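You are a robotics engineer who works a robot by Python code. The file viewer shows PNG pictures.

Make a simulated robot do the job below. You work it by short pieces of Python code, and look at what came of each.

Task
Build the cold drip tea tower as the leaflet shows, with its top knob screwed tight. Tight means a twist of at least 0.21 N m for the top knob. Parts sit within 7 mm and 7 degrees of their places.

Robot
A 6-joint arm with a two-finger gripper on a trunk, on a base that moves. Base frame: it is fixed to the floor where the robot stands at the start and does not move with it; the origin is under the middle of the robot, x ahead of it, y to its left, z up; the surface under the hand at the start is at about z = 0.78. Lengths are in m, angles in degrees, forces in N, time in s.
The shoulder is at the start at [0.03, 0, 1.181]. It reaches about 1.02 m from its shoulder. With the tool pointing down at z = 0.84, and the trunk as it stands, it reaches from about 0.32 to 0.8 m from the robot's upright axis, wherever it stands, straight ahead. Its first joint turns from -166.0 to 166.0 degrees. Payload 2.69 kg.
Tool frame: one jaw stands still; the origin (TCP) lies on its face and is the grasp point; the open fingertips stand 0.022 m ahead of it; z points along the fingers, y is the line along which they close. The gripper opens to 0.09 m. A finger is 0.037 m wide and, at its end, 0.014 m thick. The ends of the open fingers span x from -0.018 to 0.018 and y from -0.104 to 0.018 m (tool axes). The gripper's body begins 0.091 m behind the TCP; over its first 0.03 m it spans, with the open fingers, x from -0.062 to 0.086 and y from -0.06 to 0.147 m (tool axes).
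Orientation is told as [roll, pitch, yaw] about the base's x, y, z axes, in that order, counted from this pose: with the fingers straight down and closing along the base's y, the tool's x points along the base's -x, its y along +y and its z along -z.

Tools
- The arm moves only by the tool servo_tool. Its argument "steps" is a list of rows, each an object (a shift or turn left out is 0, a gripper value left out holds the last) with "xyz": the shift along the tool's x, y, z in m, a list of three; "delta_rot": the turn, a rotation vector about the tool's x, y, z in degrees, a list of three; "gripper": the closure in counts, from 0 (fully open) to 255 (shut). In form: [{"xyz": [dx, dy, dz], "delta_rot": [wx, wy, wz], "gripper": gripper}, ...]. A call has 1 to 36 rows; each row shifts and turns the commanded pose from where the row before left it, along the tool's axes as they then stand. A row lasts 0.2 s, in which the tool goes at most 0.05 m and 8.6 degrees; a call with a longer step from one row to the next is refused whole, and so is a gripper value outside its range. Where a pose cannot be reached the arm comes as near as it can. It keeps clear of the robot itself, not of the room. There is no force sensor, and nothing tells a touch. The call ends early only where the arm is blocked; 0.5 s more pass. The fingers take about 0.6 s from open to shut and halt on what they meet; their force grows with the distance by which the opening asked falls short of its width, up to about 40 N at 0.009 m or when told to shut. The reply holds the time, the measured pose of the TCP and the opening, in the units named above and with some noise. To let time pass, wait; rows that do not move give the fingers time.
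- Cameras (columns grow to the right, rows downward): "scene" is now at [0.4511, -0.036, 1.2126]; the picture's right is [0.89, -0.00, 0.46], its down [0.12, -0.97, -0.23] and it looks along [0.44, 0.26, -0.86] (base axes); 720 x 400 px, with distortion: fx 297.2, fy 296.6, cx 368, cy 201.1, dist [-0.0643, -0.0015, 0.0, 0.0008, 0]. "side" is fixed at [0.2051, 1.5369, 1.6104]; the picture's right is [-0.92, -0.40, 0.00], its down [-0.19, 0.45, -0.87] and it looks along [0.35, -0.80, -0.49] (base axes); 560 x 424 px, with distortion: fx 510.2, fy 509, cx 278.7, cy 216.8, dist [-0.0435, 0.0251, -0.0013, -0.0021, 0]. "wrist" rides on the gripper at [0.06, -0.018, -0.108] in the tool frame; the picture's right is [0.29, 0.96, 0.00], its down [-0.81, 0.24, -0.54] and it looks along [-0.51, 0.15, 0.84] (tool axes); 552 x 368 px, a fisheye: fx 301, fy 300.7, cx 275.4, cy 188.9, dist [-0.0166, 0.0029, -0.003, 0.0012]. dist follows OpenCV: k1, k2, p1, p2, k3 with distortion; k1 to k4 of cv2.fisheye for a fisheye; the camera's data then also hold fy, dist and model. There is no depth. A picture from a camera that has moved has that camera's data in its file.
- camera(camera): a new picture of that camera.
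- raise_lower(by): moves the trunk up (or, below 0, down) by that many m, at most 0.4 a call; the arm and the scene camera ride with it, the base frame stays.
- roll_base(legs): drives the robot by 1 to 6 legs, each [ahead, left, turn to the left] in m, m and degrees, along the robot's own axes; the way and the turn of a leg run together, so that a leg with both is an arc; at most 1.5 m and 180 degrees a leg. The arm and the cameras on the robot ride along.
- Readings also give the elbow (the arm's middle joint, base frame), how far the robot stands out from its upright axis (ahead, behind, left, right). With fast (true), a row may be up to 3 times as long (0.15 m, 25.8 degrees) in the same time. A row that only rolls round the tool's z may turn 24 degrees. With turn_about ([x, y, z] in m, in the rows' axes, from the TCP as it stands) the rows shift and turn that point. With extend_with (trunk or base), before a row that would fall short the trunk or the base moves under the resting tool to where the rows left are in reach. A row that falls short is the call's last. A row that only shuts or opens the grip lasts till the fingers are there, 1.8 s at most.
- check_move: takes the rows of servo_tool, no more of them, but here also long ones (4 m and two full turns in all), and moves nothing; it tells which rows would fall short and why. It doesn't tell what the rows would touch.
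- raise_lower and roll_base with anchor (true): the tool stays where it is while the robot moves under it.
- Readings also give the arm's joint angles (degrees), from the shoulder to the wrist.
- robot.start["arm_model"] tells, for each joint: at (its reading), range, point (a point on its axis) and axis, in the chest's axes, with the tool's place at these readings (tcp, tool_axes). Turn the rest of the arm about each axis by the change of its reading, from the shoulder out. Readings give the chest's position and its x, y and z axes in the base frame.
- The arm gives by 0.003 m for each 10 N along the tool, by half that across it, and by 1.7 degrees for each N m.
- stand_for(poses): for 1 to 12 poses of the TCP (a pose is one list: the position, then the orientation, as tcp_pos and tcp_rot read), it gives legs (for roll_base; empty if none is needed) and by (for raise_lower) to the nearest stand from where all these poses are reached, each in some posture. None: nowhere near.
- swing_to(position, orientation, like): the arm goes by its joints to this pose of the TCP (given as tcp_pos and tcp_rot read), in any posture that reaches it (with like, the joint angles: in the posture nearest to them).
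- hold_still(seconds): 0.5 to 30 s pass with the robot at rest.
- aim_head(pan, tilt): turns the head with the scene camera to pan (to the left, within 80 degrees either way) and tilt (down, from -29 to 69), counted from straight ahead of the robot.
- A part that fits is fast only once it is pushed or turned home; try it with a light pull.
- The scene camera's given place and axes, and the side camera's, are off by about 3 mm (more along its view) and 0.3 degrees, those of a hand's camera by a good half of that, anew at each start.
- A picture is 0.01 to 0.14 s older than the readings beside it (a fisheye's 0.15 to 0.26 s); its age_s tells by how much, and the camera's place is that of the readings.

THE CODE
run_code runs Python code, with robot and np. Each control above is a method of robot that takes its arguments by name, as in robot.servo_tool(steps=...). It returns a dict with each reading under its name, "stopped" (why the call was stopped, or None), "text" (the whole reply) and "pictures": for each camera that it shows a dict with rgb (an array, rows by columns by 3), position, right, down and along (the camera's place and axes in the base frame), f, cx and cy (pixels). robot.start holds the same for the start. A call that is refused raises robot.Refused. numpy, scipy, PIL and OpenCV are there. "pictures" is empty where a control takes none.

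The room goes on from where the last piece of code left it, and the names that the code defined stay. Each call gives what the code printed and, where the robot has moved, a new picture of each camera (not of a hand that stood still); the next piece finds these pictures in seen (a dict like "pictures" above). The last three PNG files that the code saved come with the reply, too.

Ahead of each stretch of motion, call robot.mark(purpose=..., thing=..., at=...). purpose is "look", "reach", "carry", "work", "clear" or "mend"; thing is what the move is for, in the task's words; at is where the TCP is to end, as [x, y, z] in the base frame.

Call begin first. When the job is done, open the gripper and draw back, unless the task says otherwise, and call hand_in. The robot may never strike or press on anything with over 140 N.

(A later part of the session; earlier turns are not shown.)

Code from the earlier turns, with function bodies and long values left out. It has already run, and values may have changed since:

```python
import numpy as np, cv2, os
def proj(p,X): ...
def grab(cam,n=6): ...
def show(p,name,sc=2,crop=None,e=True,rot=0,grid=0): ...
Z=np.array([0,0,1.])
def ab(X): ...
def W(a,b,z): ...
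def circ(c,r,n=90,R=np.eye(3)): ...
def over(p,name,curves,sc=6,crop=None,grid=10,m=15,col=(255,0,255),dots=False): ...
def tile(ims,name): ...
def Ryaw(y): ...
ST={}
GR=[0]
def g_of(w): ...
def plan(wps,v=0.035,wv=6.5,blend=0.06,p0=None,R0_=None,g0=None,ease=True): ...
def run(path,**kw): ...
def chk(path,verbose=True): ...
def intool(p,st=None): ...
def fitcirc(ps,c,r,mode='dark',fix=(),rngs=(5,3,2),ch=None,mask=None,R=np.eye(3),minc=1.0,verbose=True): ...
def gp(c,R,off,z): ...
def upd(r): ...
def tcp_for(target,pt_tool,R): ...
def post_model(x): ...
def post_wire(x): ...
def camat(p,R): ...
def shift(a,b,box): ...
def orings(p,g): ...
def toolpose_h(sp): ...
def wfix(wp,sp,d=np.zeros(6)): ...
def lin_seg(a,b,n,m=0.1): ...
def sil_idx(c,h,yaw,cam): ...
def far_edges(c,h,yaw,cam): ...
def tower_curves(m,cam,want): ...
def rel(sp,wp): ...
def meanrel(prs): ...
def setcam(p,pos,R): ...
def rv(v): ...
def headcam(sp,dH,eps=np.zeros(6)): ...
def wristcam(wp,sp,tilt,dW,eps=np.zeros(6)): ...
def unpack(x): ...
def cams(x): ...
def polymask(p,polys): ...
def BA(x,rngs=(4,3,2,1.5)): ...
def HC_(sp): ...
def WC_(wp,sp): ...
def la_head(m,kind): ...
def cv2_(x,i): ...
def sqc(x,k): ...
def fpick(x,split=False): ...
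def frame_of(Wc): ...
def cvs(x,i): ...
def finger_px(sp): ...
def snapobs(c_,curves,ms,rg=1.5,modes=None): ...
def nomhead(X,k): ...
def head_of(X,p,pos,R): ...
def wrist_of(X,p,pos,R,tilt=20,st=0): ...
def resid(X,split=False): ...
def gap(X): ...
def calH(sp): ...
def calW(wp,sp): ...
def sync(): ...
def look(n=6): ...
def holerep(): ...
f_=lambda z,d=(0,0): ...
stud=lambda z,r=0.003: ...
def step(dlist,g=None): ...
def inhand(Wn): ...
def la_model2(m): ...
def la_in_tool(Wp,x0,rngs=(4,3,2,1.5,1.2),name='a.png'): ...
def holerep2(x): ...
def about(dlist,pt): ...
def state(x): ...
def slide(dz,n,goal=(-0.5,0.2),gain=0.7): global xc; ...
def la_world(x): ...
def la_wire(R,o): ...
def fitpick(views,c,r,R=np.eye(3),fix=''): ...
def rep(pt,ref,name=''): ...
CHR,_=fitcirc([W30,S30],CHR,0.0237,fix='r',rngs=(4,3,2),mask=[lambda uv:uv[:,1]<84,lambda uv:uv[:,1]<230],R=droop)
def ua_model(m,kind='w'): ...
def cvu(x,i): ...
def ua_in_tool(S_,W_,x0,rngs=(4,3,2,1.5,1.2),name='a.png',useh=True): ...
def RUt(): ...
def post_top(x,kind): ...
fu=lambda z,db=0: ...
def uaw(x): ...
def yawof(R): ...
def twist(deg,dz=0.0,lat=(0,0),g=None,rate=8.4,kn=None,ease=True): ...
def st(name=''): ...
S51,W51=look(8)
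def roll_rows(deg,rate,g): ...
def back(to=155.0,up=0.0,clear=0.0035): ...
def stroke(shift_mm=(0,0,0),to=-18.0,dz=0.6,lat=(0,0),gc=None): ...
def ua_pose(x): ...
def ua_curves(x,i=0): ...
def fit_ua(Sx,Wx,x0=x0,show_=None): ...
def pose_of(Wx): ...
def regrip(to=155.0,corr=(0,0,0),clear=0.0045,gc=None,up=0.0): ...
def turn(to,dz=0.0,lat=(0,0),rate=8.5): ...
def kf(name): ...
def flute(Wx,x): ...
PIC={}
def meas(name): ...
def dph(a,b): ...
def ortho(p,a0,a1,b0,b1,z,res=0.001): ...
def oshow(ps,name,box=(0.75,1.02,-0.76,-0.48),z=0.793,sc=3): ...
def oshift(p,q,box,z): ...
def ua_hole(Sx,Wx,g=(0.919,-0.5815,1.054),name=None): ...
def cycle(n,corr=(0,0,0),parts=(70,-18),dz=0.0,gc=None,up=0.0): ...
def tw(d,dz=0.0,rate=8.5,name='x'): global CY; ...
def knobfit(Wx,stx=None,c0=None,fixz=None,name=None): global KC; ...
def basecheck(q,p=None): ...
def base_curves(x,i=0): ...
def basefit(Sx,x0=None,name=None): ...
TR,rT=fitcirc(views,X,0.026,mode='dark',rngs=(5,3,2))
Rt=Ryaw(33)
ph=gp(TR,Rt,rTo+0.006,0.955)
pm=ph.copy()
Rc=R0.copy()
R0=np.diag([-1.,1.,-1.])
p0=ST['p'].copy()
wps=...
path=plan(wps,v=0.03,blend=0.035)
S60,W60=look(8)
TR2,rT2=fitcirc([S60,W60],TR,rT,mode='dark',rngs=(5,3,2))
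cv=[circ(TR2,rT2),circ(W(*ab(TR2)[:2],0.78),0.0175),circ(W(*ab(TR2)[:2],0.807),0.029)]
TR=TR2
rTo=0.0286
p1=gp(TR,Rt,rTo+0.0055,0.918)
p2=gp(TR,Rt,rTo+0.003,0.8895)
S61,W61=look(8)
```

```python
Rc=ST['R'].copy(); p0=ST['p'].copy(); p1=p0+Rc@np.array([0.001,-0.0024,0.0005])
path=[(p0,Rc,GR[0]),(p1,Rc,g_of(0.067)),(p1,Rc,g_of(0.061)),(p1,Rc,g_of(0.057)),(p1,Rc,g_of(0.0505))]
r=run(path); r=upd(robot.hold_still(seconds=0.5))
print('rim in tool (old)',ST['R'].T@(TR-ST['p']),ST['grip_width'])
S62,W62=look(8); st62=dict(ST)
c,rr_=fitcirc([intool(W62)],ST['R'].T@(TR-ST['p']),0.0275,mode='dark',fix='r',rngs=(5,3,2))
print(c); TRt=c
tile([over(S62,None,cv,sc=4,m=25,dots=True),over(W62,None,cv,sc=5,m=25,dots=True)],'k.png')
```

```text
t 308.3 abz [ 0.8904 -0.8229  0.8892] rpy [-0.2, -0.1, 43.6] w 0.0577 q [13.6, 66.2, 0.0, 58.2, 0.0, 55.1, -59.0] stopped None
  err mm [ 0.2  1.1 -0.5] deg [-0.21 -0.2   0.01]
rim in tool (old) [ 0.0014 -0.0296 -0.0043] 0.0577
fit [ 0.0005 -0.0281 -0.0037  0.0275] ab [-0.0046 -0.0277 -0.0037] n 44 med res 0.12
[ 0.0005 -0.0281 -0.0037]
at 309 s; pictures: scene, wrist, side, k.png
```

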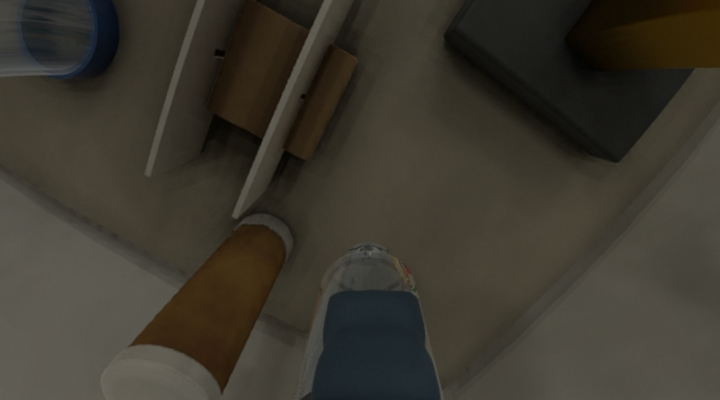

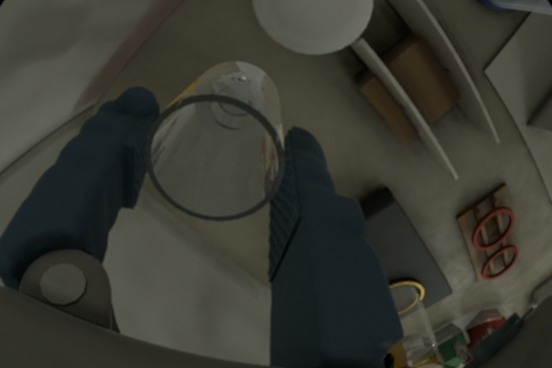

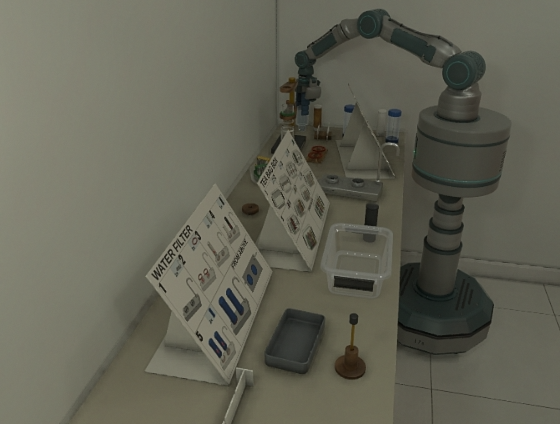

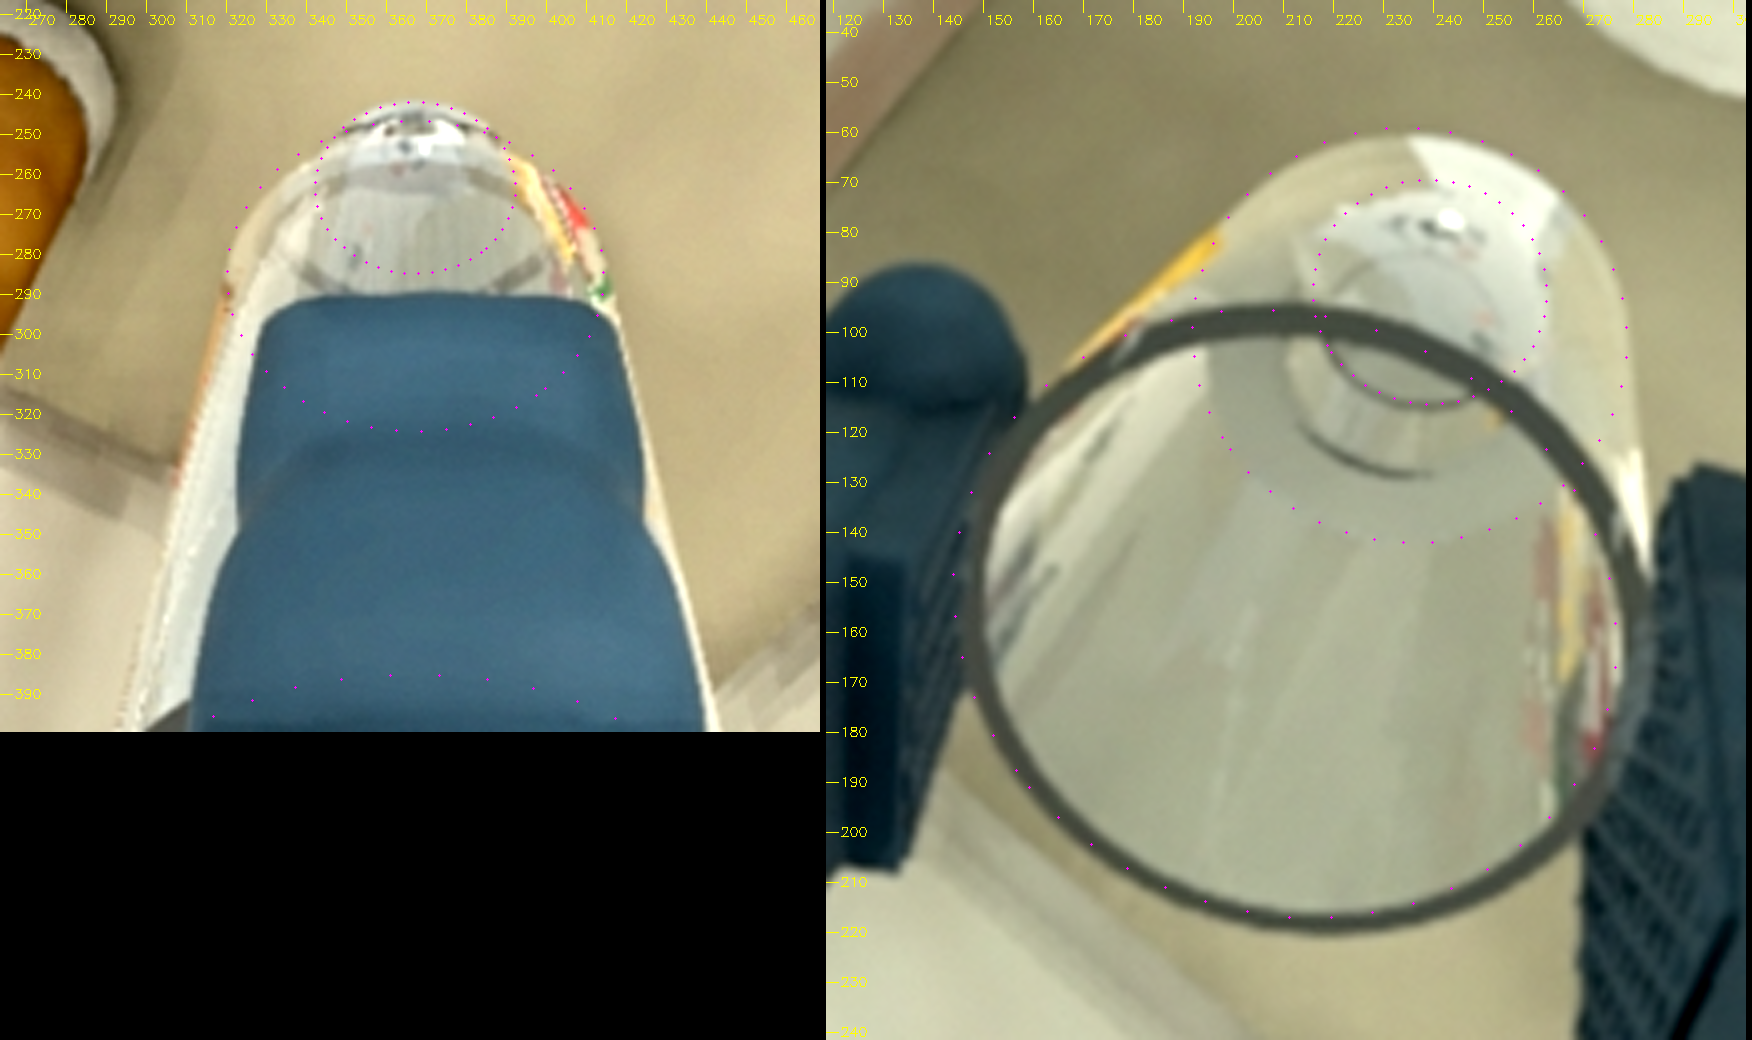

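```python
NK=np.array([0.0008,-0.0288,ST['p'][2]-0.78]); print(NK)
HO=W(0.9232,-0.5824,1.057)
p0=ST['p'].copy(); Rt2=Ryaw(35)
ph=tcp_for(HO+Z*0.022,NK,Rt2); print(ab(ph))
wps=[(p0+Z*0.05,Rt),(p0+W(-0.005,0.01,0.27),Rt),(W(0.865,-0.68,1.215),Rt2),(ph+Z*0.02,Rt2),(ph,Rt2)]
path=plan(wps,v=0.034,blend=0.05); print(len(path))
for p,R,g in path: print(ab(p+R@NK).round(3),end=' ')
chk(path)
```

```text
[ 0.0008 -0.0288  0.1092]
[ 0.9073 -0.5583  1.1882]
20
[ 0.906 -0.848  0.78 ] [ 0.906 -0.848  0.791] [ 0.905 -0.848  0.814] [ 0.905 -0.847  0.847] [ 0.904 -0.845  0.88 ] [ 0.904 -0.844  0.913] [ 0.903 -0.842  0.946] [ 0.902 -0.841  0.979] [ 0.901 -0.838  1.012] [ 0.899 -0.829  1.039] [ 0.896 -0.809  1.06 ] [ 0.892 -0.781  1.074] [ 0.888 -0.75   1.086] [ 0.886 -0.72   1.097] [ 0.889 -0.689  1.102] [ 0.897 -0.658  1.103] [ 0.908 -0.627  1.102] [ 0.919 -0.596  1.1  ] [ 0.923 -0.582  1.09 ] [ 0.923 -0.582  1.079] 0 [ 0.8904 -0.8229  0.8892] [ 14.  67.   0.  57.  -0.  56. -59.] 0.0 elbow [ 0.59 -0.68  1.3 ]
4 [ 0.8893 -0.8206  0.9894] [ 14.  59.   0.  58.   0.  64. -59.] 0.0 elbow [ 0.57 -0.67  1.36]
8 [ 0.8862 -0.8139  1.1212] [ 13.  51.   0.  52.   0.  77. -58.] 0.0 elbow [ 0.55 -0.65  1.41]
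12 [ 0.8721 -0.7262  1.1956] [  7.  40.   0.  60.   0.  79. -53.] 0.0 elbow [ 0.52 -0.6   1.47]
16 [ 0.8918 -0.6029  1.2107] [ -4.  38.   0.  62.  -0.  80. -43.] 0.0 elbow [ 0.52 -0.55  1.48]
19 [ 0.9073 -0.5583  1.1882] [ -8.  41.   0.  61.  -0.  78. -39.] 0.0 elbow [ 0.53 -0.53  1.46]
every row is in reach
at 309 s; pictures: scene, wrist, side
```

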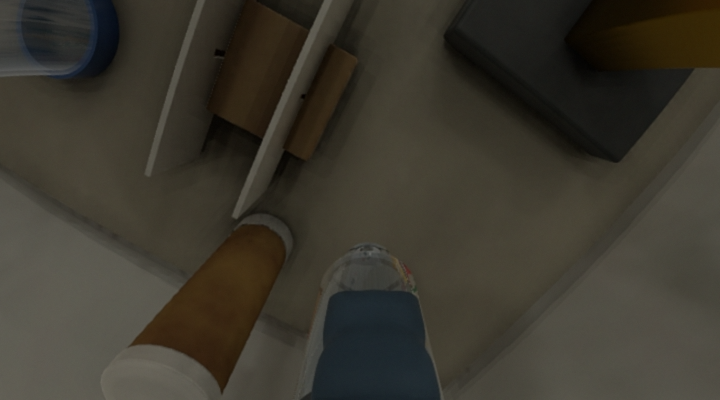

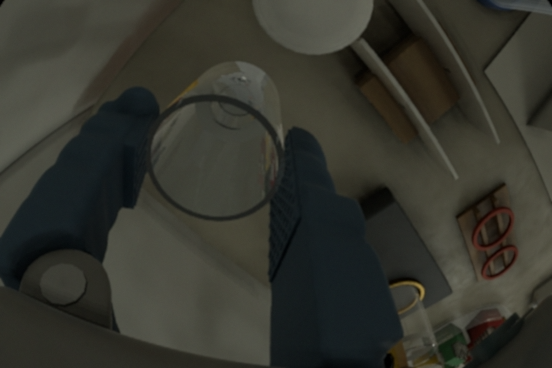

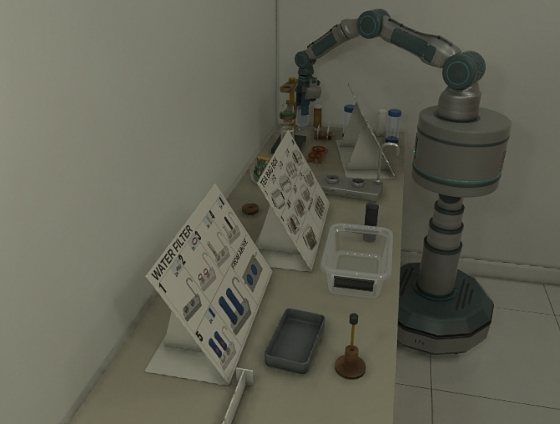

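```python
robot.mark(purpose='carry',thing='water tank',at=tcp_for(HO-Z*0.027,NK,Rt2).tolist())
r=run(path); r=upd(robot.hold_still(seconds=0.5))
S63,W63=look(8)
c,rr_=fitcirc([intool(W63)],TRt,0.0275,mode='dark',fix='r',rngs=(5,3,2)); print(c,TRt)
nb=ST['p']+ST['R']@NK
cv=[circ(HO,0.0188),circ(HO,0.0283),circ(nb,0.0175)]
tile([over(S63,None,cv,sc=7,m=20,dots=True),over(W63,None,cv,sc=7,m=20,dots=True)],'k.png')
tile([show(S62,None,7,(310,230,430,300)),show(S63,None,7,(310,230,430,300))],'k2.png')
rep(NK,HO,'neck - hole')
```

```text
t 313.0 abz [ 0.905  -0.5597  1.1906] rpy [0.0, -0.3, 45.7] w 0.0577 q [-7.7, 39.4, 0.0, 62.4, 0.2, 77.7, -39.9] stopped None
  err mm [-2.3 -1.3  2.5] deg [0.19 0.03 0.28]
fit [ 0.0001 -0.0281 -0.0033  0.0275] ab [-0.005  -0.0276 -0.0033] n 51 med res 0.13
[ 0.0001 -0.0281 -0.0033] [ 0.0005 -0.0281 -0.0037]
neck - hole [-2.72 -0.94 24.38]
at 314 s; pictures: scene, wrist, side, k.png, k2.png
```

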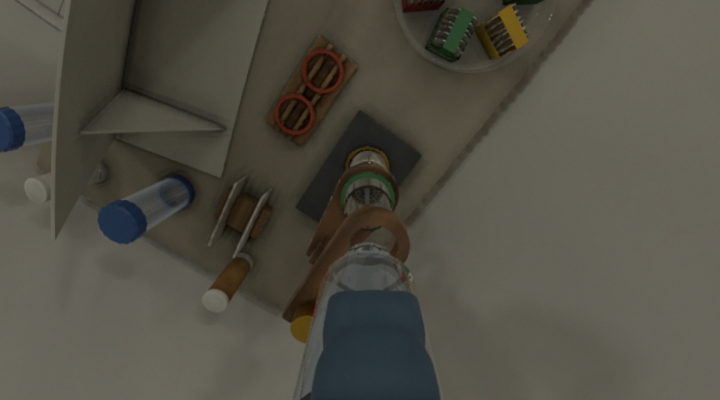

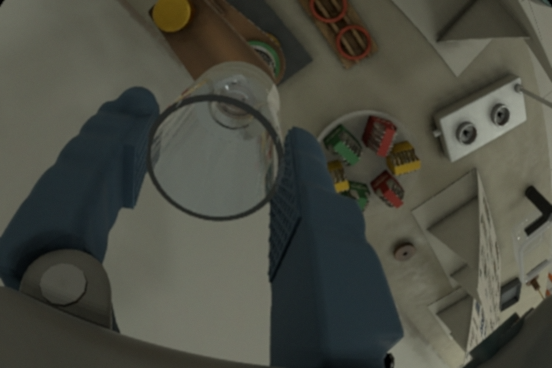

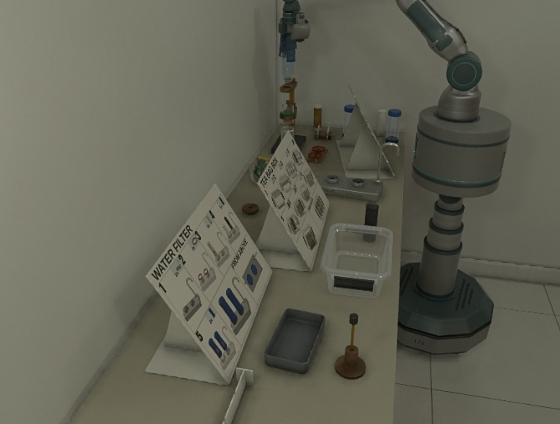

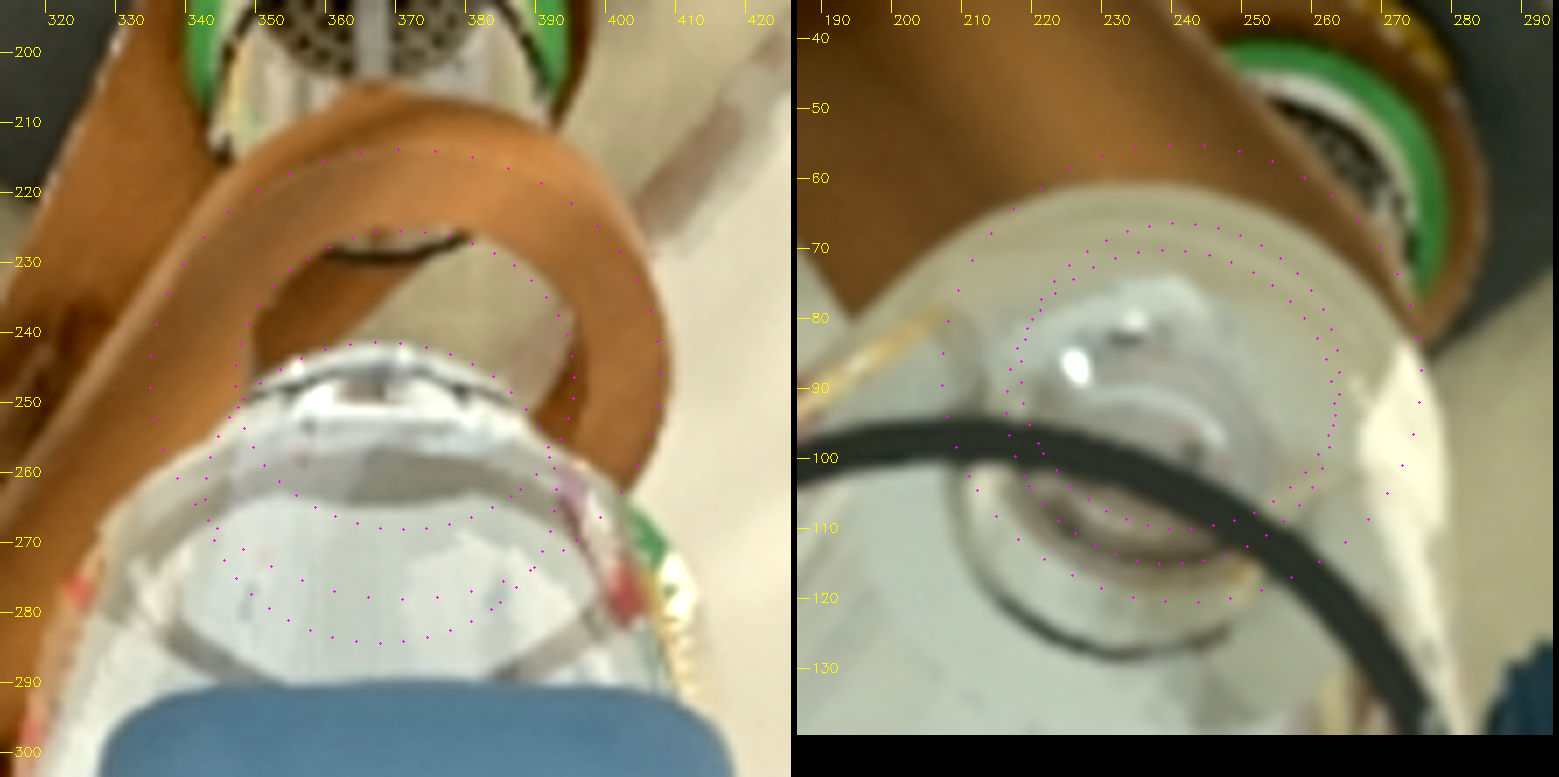

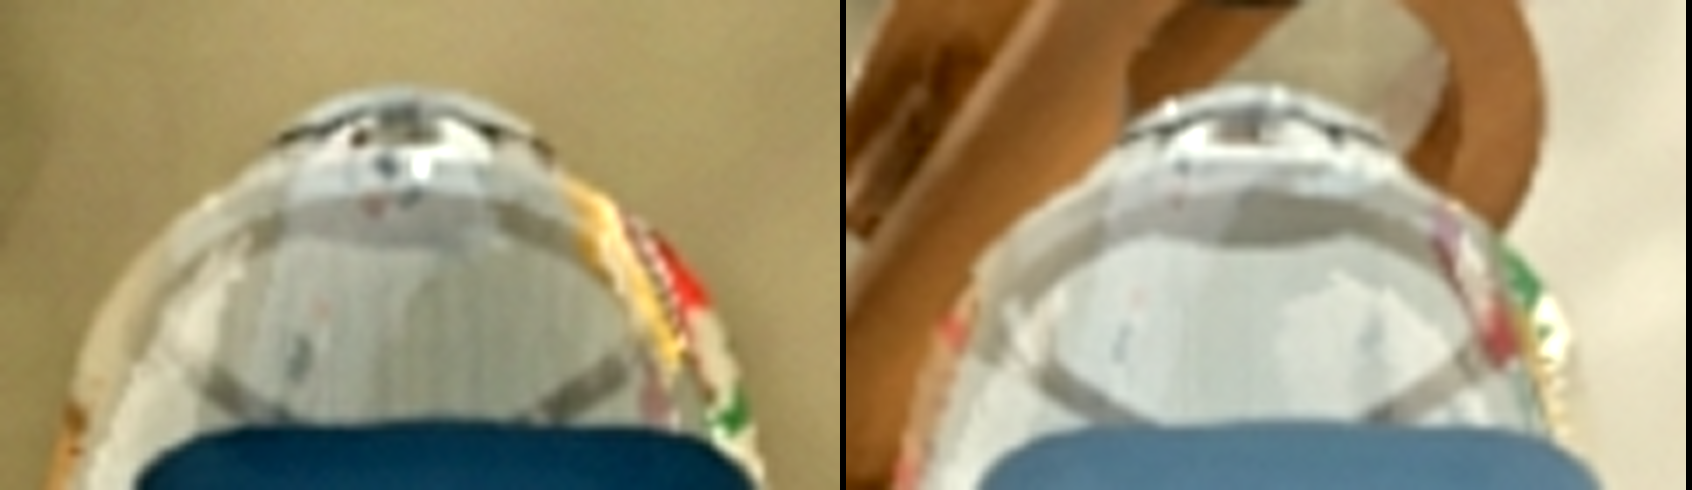

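```python
hp=[(349.4,241),(352,234),(358.5,228.2),(371,224.8),(381,226),(389,230.5),(394.8,238),(396.7,246),(395.8,254)]
for z in (1.056,1.0575):
    Hc,_=fitpick([(S63,hp)],W(0.9232,-0.5824,z),0.0188,fix='zr')
Hc2,_=fitpick([(S63,hp)],W(0.9232,-0.5824,z),0.0188,fix='r')
npk=[(349,248.6),(355,244.2),(366.5,241.3),(377,243.6),(384,248)]
Nc,_=fitpick([(S63,npk)],nb,0.0175,fix='zr'); print('neck tool',ST['R'].T@(Nc-ST['p']))
over(S63,'k.png',[circ(Hc,0.0188),circ(Nc,0.0175)],sc=14,m=10,dots=True,grid=5)
for k in ['f3','f5','f7','f9','rel']:
    print(k,end=' '); c,_=fitcirc([PIC[k][0]],W(0.923,-0.5824,1.057),0.0188,mode='edge',fix='r',rngs=(5,3,2))
ch,_=fitcirc([S63,PIC['f7'][0],PIC['rel'][0],PIC['f3'][0]],CHR+W(-0.001,0,0),0.0225,mode='dark',rngs=(4,2,2))
```

```text
pick fit ab [ 0.9238 -0.5817  1.056 ] r 0.0188 res 0.88
pick fit ab [ 0.9234 -0.5812  1.0575] r 0.0188 res 0.69
pick fit ab [ 0.9229 -0.5807  1.059 ] r 0.0188 res 0.62
pick fit ab [ 0.92   -0.584   1.0814] r 0.0175 res 0.44
neck tool [ 0.0016 -0.0291  0.1092]
f3 fit [ 1.0125 -0.4048  1.0569  0.0188] ab [ 0.9218 -0.5825  1.0569] n 87 med res 0.23
f5 fit [ 1.0136 -0.4044  1.0568  0.0188] ab [ 0.9229 -0.5823  1.0568] n 84 med res 0.2
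f7 fit [ 1.0146 -0.4041  1.0565  0.0188] ab [ 0.9239 -0.5822  1.0565] n 84 med res 0.2
f9 fit [ 1.0154 -0.404   1.0568  0.0188] ab [ 0.9248 -0.5823  1.0568] n 83 med res 0.21
rel fit [ 1.015  -0.404   1.0576  0.0188] ab [ 0.9244 -0.5822  1.0576] n 77 med res 0.13
fit [ 1.0111 -0.4049  0.9801  0.0235] ab [ 0.9203 -0.5823  0.9801] n 187 med res 0.3
at 314 s; pictures: k.png
```

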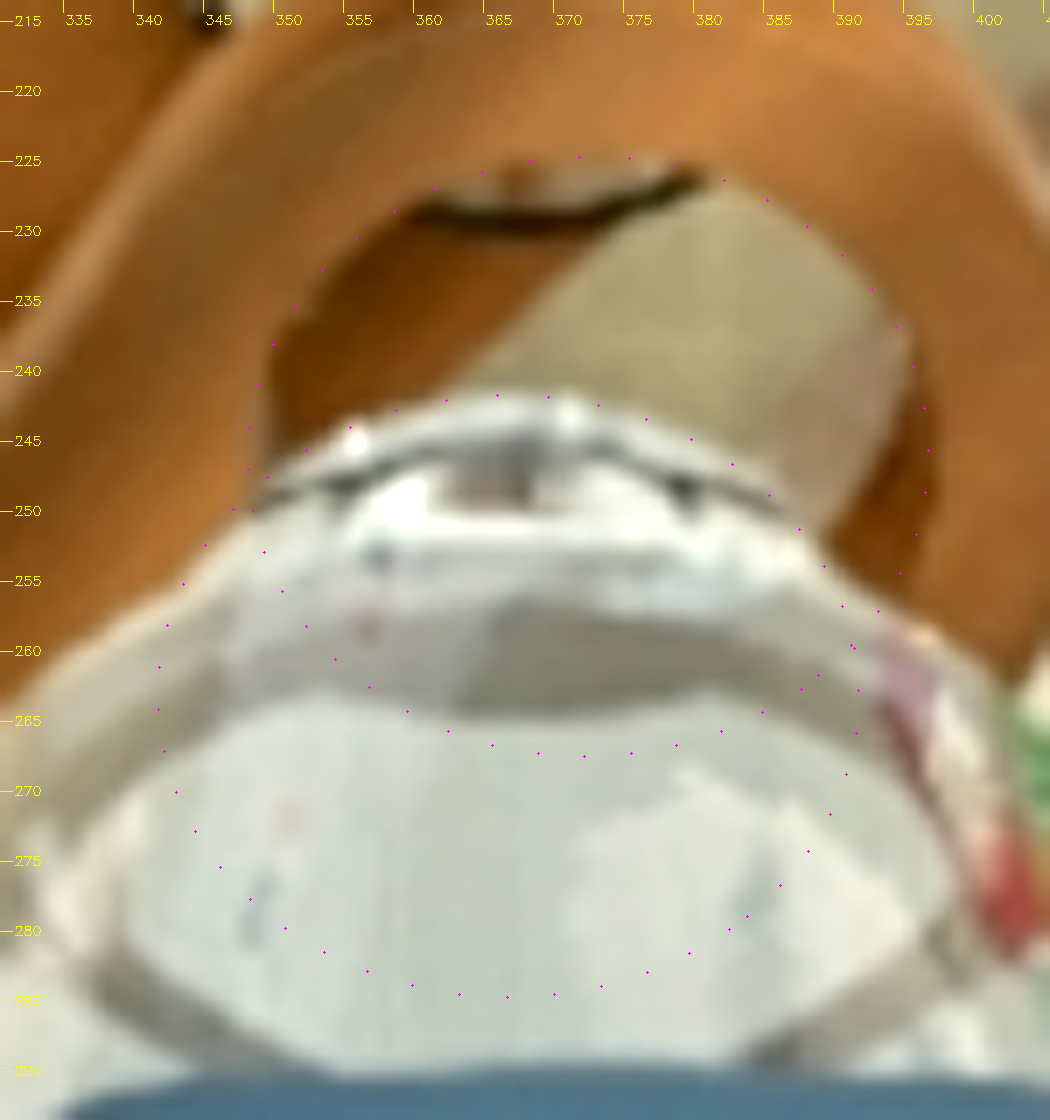

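```python
HO=W(0.9235,-0.5816,1.057); NK=np.array([0.0014,-0.029,0.1092])
d=rep(NK,HO,'now')
r=step([(-d[0]*0.5,-d[1]*0.5,-5),(-d[0],-d[1],-13),(-d[0],-d[1],-19),(-d[0],-d[1],3-d[2])])
rep(NK,HO,'neck - hole')
S64,W64=look(8); nb=ST['p']+ST['R']@NK
over(S64,'k.png',[circ(HO,0.0188),circ(nb,0.0175)],sc=12,m=15,dots=True,grid=5)
```

```text
now [-3.4  -2.25 24.33]
t 314.8 abz [ 0.9088 -0.5569  1.1682] rpy [0.0, -0.3, 45.6] w 0.0577 q [-8.0, 40.5, 0.0, 63.9, 0.2, 75.2, -39.6] stopped None
  err mm [ 1.   0.6 -1.1] deg [ 0.    0.02 -0.01]
  moved true [  4.36   2.84 -22.42] reading [  4.07   2.2  -23.2 ] reading-true [ 0.2 -1.2 -0.1]
neck - hole [0.93 0.59 1.9 ]
at 315 s; pictures: scene, wrist, side, k.png
```

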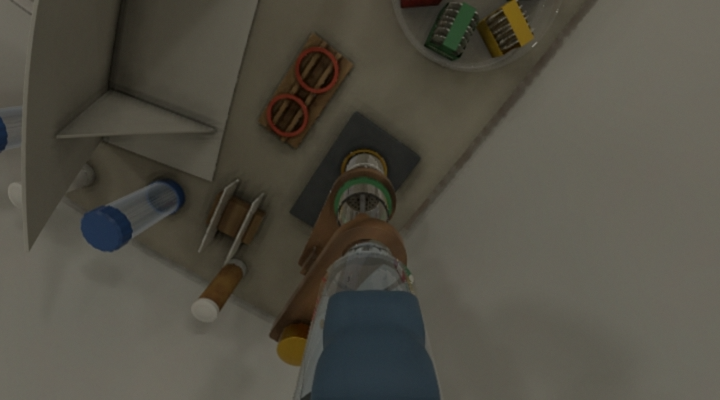

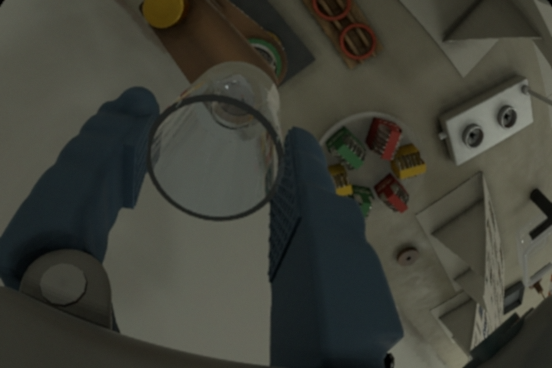

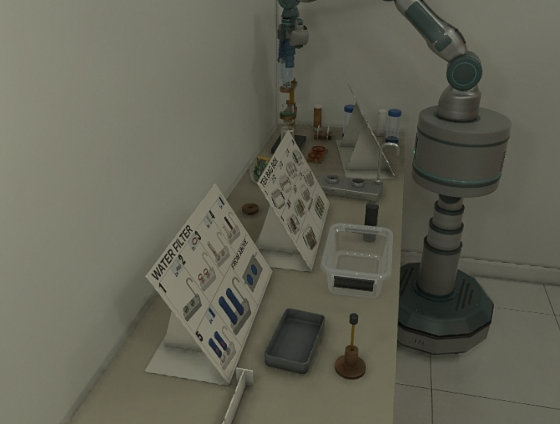

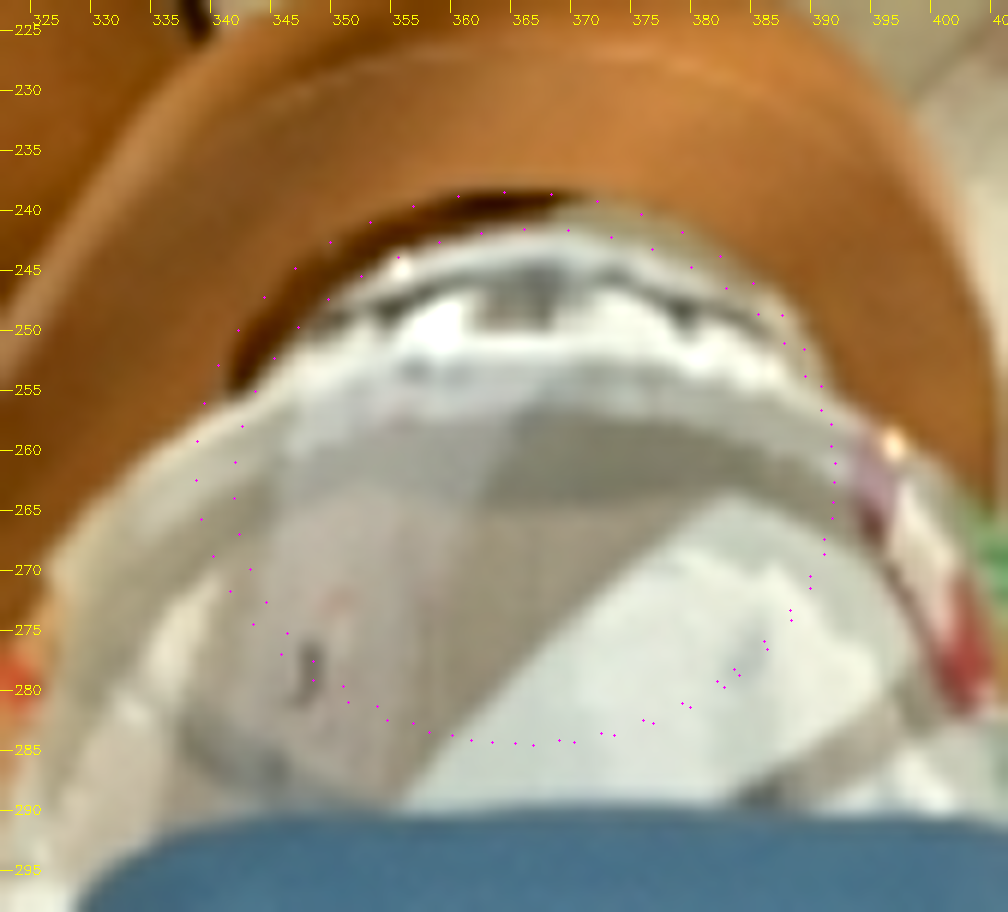

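```python
r=step([(-0.5,-0.4,-1),(-0.5,-0.4,-4),(-0.5,-0.4,-7)])
d=rep(NK,HO,'neck - hole')
if d[2]<-3.5:
    r=step([(0,0,-5),(0,0,-11),(0,0,-16),(0,0,-18.5)])
    d=rep(NK,HO,'neck - hole')
S65,W65=look(8); nb=ST['p']+ST['R']@NK
c,rr_=fitcirc([intool(W65)],TRt,0.0275,mode='dark',fix='r',rngs=(5,3,2)); print(c,TRt)
over(S65,'k.png',[circ(HO,0.0188),circ(nb,0.0175)],sc=8,m=30,dots=True,grid=5)
sd=grab('side',8); uv=proj(sd,HO)[0]; show(sd,'sd.png',14,(uv[0]-25,uv[1]-35,uv[0]+30,uv[1]+25))
```

```text
t 316.6 abz [ 0.9086 -0.559   1.1604] rpy [0.0, -0.3, 45.7] w 0.0577 q [-7.8, 40.7, 0.0, 64.7, 0.2, 74.1, -39.8] stopped None
  err mm [ 0.3 -1.7 -0.8] deg [-0.   -0.01  0.02]
  moved true [-0.16 -2.1  -7.79] reading [ 0.87 -0.77 -7.3 ] reading-true [1.2 0.1 0.4]
neck - hole [ 0.78 -1.51 -5.88]
t 317.6 abz [ 0.9077 -0.5569  1.1532] rpy [-1.2, -0.2, 45.8] w 0.0577 q [-8.2, 40.9, 0.0, 65.9, -0.8, 72.2, -39.0] stopped None
  err mm [-0.9  2.1 11.3] deg [-0.88 -0.91 -0.06]
  moved true [-0.9   2.08 -7.17] reading [-1.07  0.81 -6.4 ] reading-true [ 1.1 -1.2  1.2]
neck - hole [  1.24  -1.4  -12.39]
fit [ 0.0001 -0.0281 -0.0032  0.0275] ab [-0.005  -0.0276 -0.0032] n 48 med res 0.16
[ 0.0001 -0.0281 -0.0032] [ 0.0005 -0.0281 -0.0037]
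at 318 s; pictures: scene, wrist, side, k.png, sd.png
```

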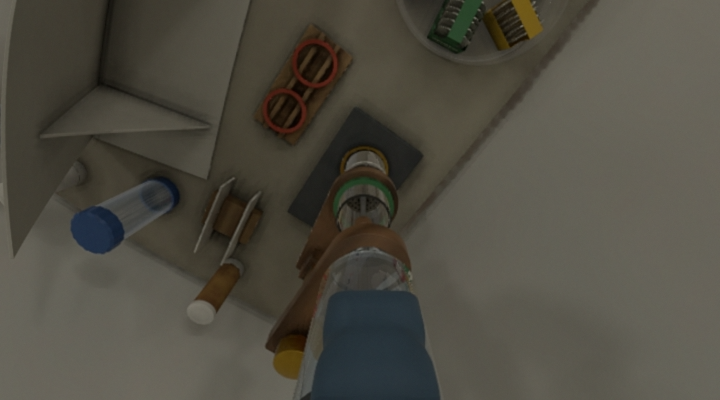

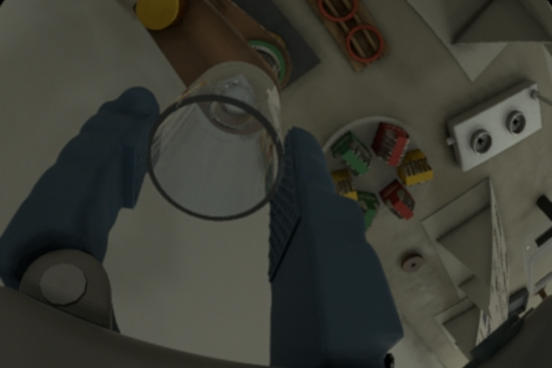

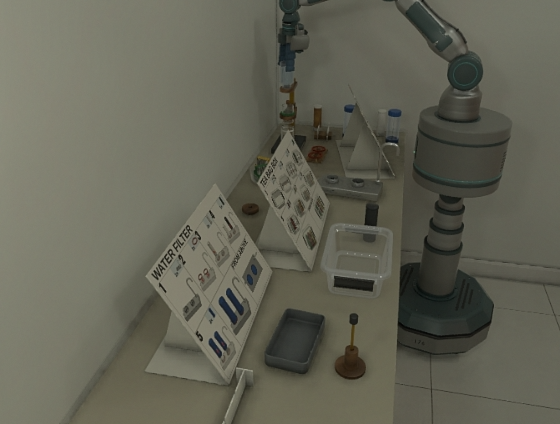

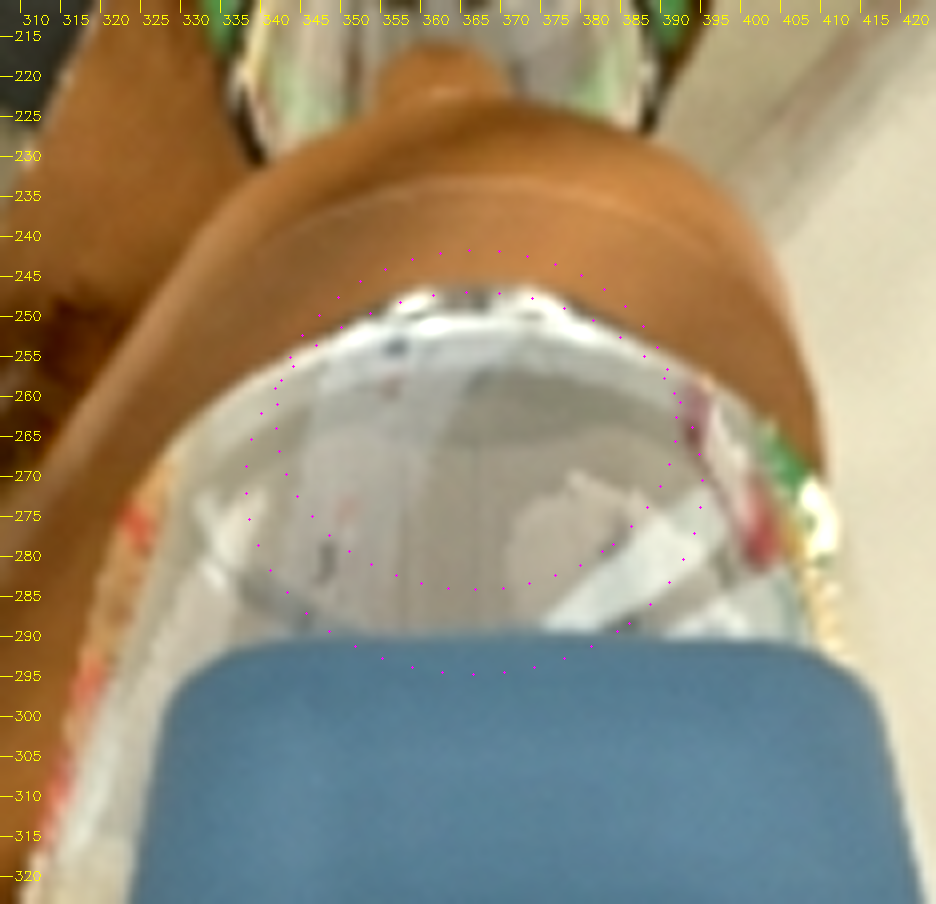

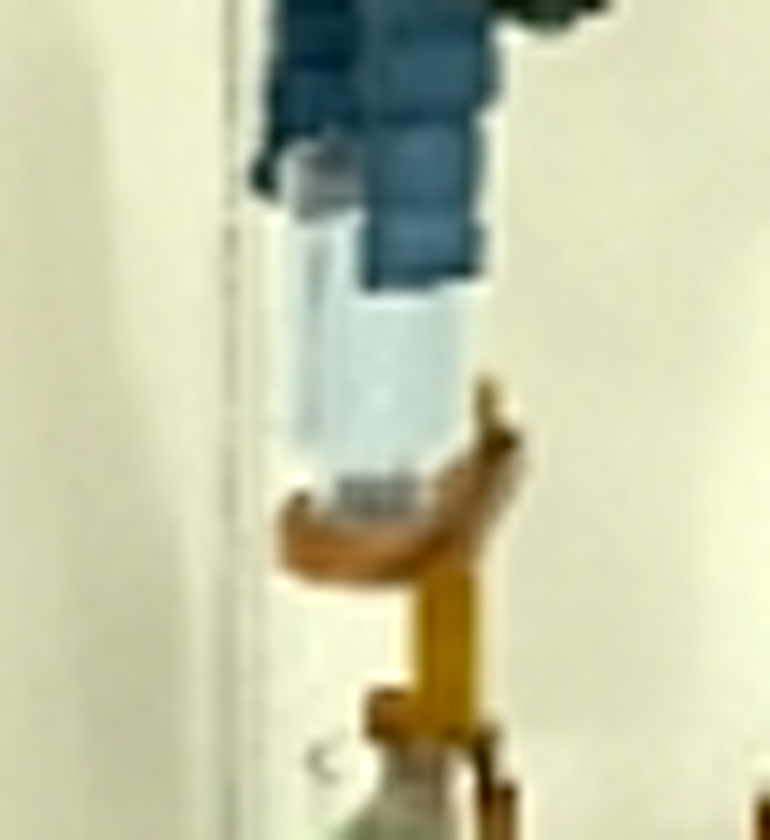

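```python
r=step([(0,0,5),(-0.4,0.8,9.5),(-0.5,1.2,10.5)])
d=rep(NK,HO,'neck - hole')
r=upd(robot.hold_still(seconds=0.5))
S66,W66=look(8); nb=ST['p']+ST['R']@NK
c,rr_=fitcirc([intool(W66)],TRt,0.0275,mode='dark',fix='r',rngs=(5,3,2)); print(c,TRt)
over(S66,'k.png',[circ(HO,0.0188),circ(nb,0.0175),circ(nb+Z*0.029,0.0286)],sc=9,m=15,dots=True,grid=5)
sd=grab('side',16); uv=proj(sd,HO)[0]; a=show(sd,None,14,(uv[0]-20,uv[1]-35,uv[0]+25,uv[1]+25))
tile([a,show(S51,None,9,(200,165,265,235))],'sd.png')
```

```text
t 318.4 abz [ 0.9084 -0.5577  1.1542] rpy [-0.6, -0.3, 45.7] w 0.0577 q [-8.1, 40.7, 0.0, 65.7, -0.3, 72.8, -39.3] stopped None
  err mm [ 1.2 -2.  -9.5] deg [ 0.42  0.5  -0.01]
  moved true [ 0.65 -0.84  0.95] reading [-0.46  0.29 -0.6 ] reading-true [-0.  -0.1 -0.4]
neck - hole [  1.11  -1.29 -11.78]
fit [ 0.0002 -0.0281 -0.0034  0.0275] ab [-0.0049 -0.0276 -0.0034] n 50 med res 0.16
[ 0.0002 -0.0281 -0.0034] [ 0.0005 -0.0281 -0.0037]
at 319 s; pictures: scene, wrist, side, k.png, sd.png
```

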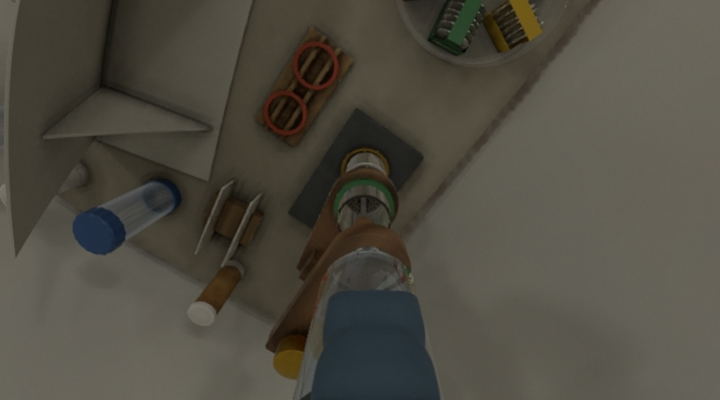

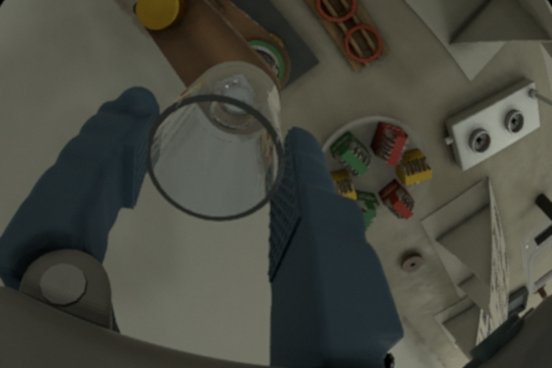

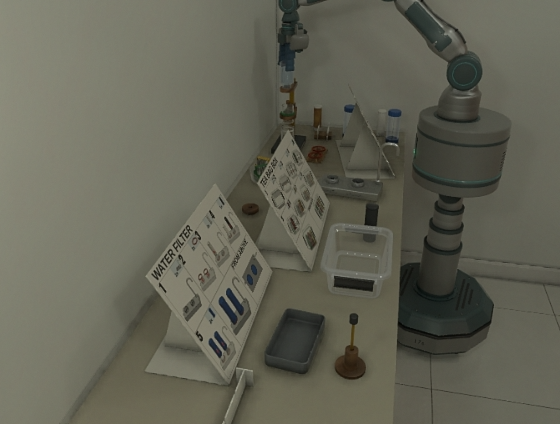

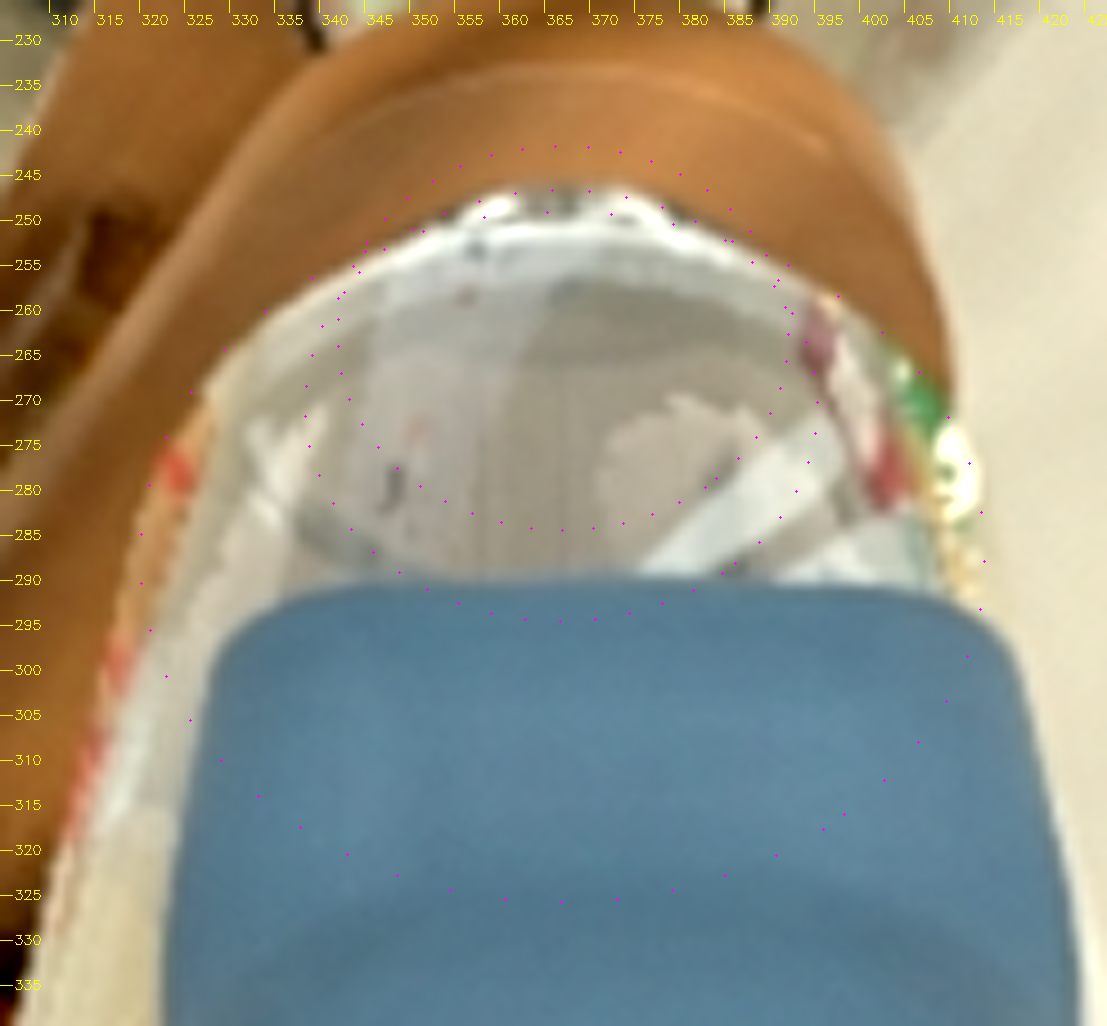

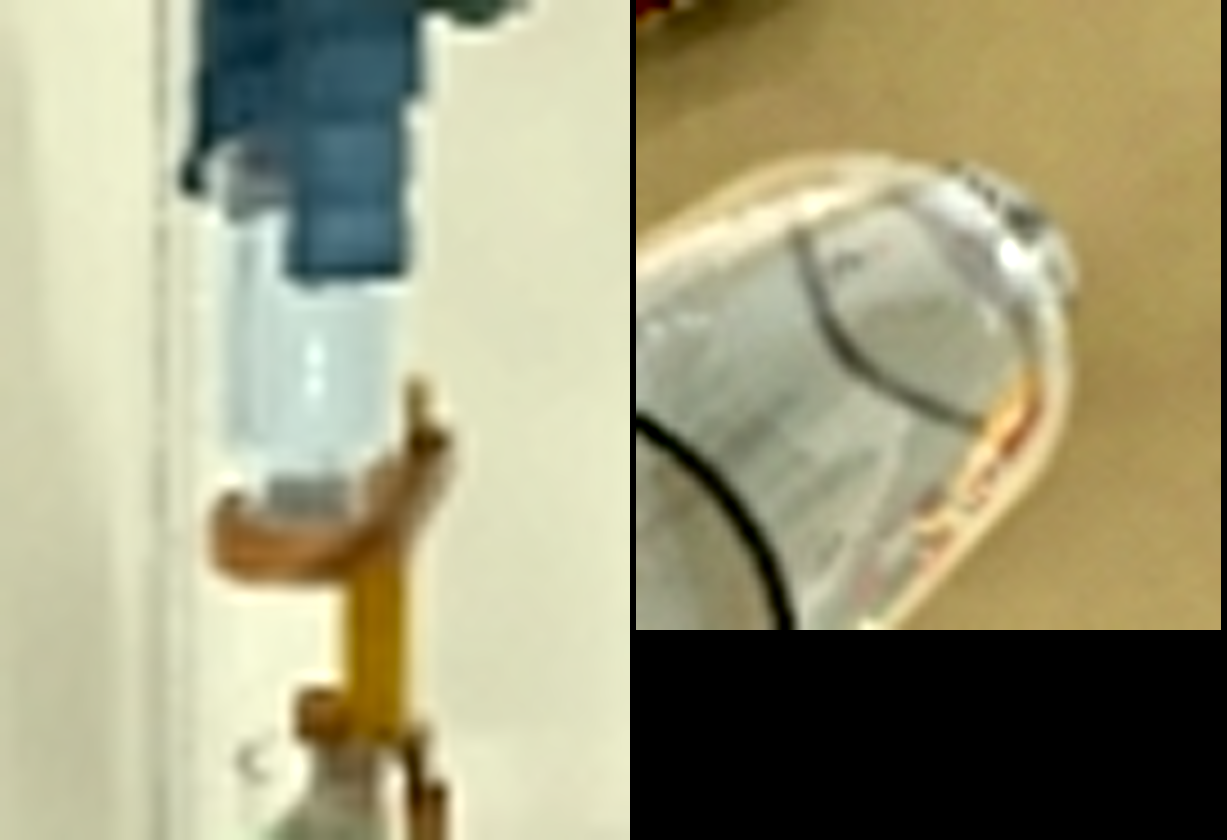

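```python
HO=W(0.9236,-0.5812,1.057); NK=np.array([0.0012,-0.0287,0.1092])
d=rep(NK,HO,'before')
r=step([(-0.2,0.3,2.0),(-0.6,0.9,3.0)])
d=rep(NK,HO,'neck - hole'); print(ST['tcp_rot'])
S67,W67=look(8); nb=ST['p']+ST['R']@NK
over(S67,'k.png',[circ(HO,0.0188),circ(nb+Z*(HO[2]-nb[2]),0.0172)],sc=12,m=15,dots=True,grid=5)
```

```text
before [  0.92  -1.3  -11.79]
t 319.8 abz [ 0.907  -0.5559  1.1556] rpy [-0.2, -0.5, 45.7] w 0.0577 q [-8.1, 40.4, 0.0, 66.0, 0.1, 73.0, -39.5] stopped None
  err mm [-0.8  0.7 -1.6] deg [0.47 0.2  0.08]
  moved true [-1.38  1.63  1.42] reading [-1.18  1.85  2.1 ] reading-true [0.1 0.2 0.2]
neck - hole [ -0.64   1.3  -10.61]
[-0.2, -0.5, 45.7]
at 320 s; pictures: scene, wrist, side, k.png
```

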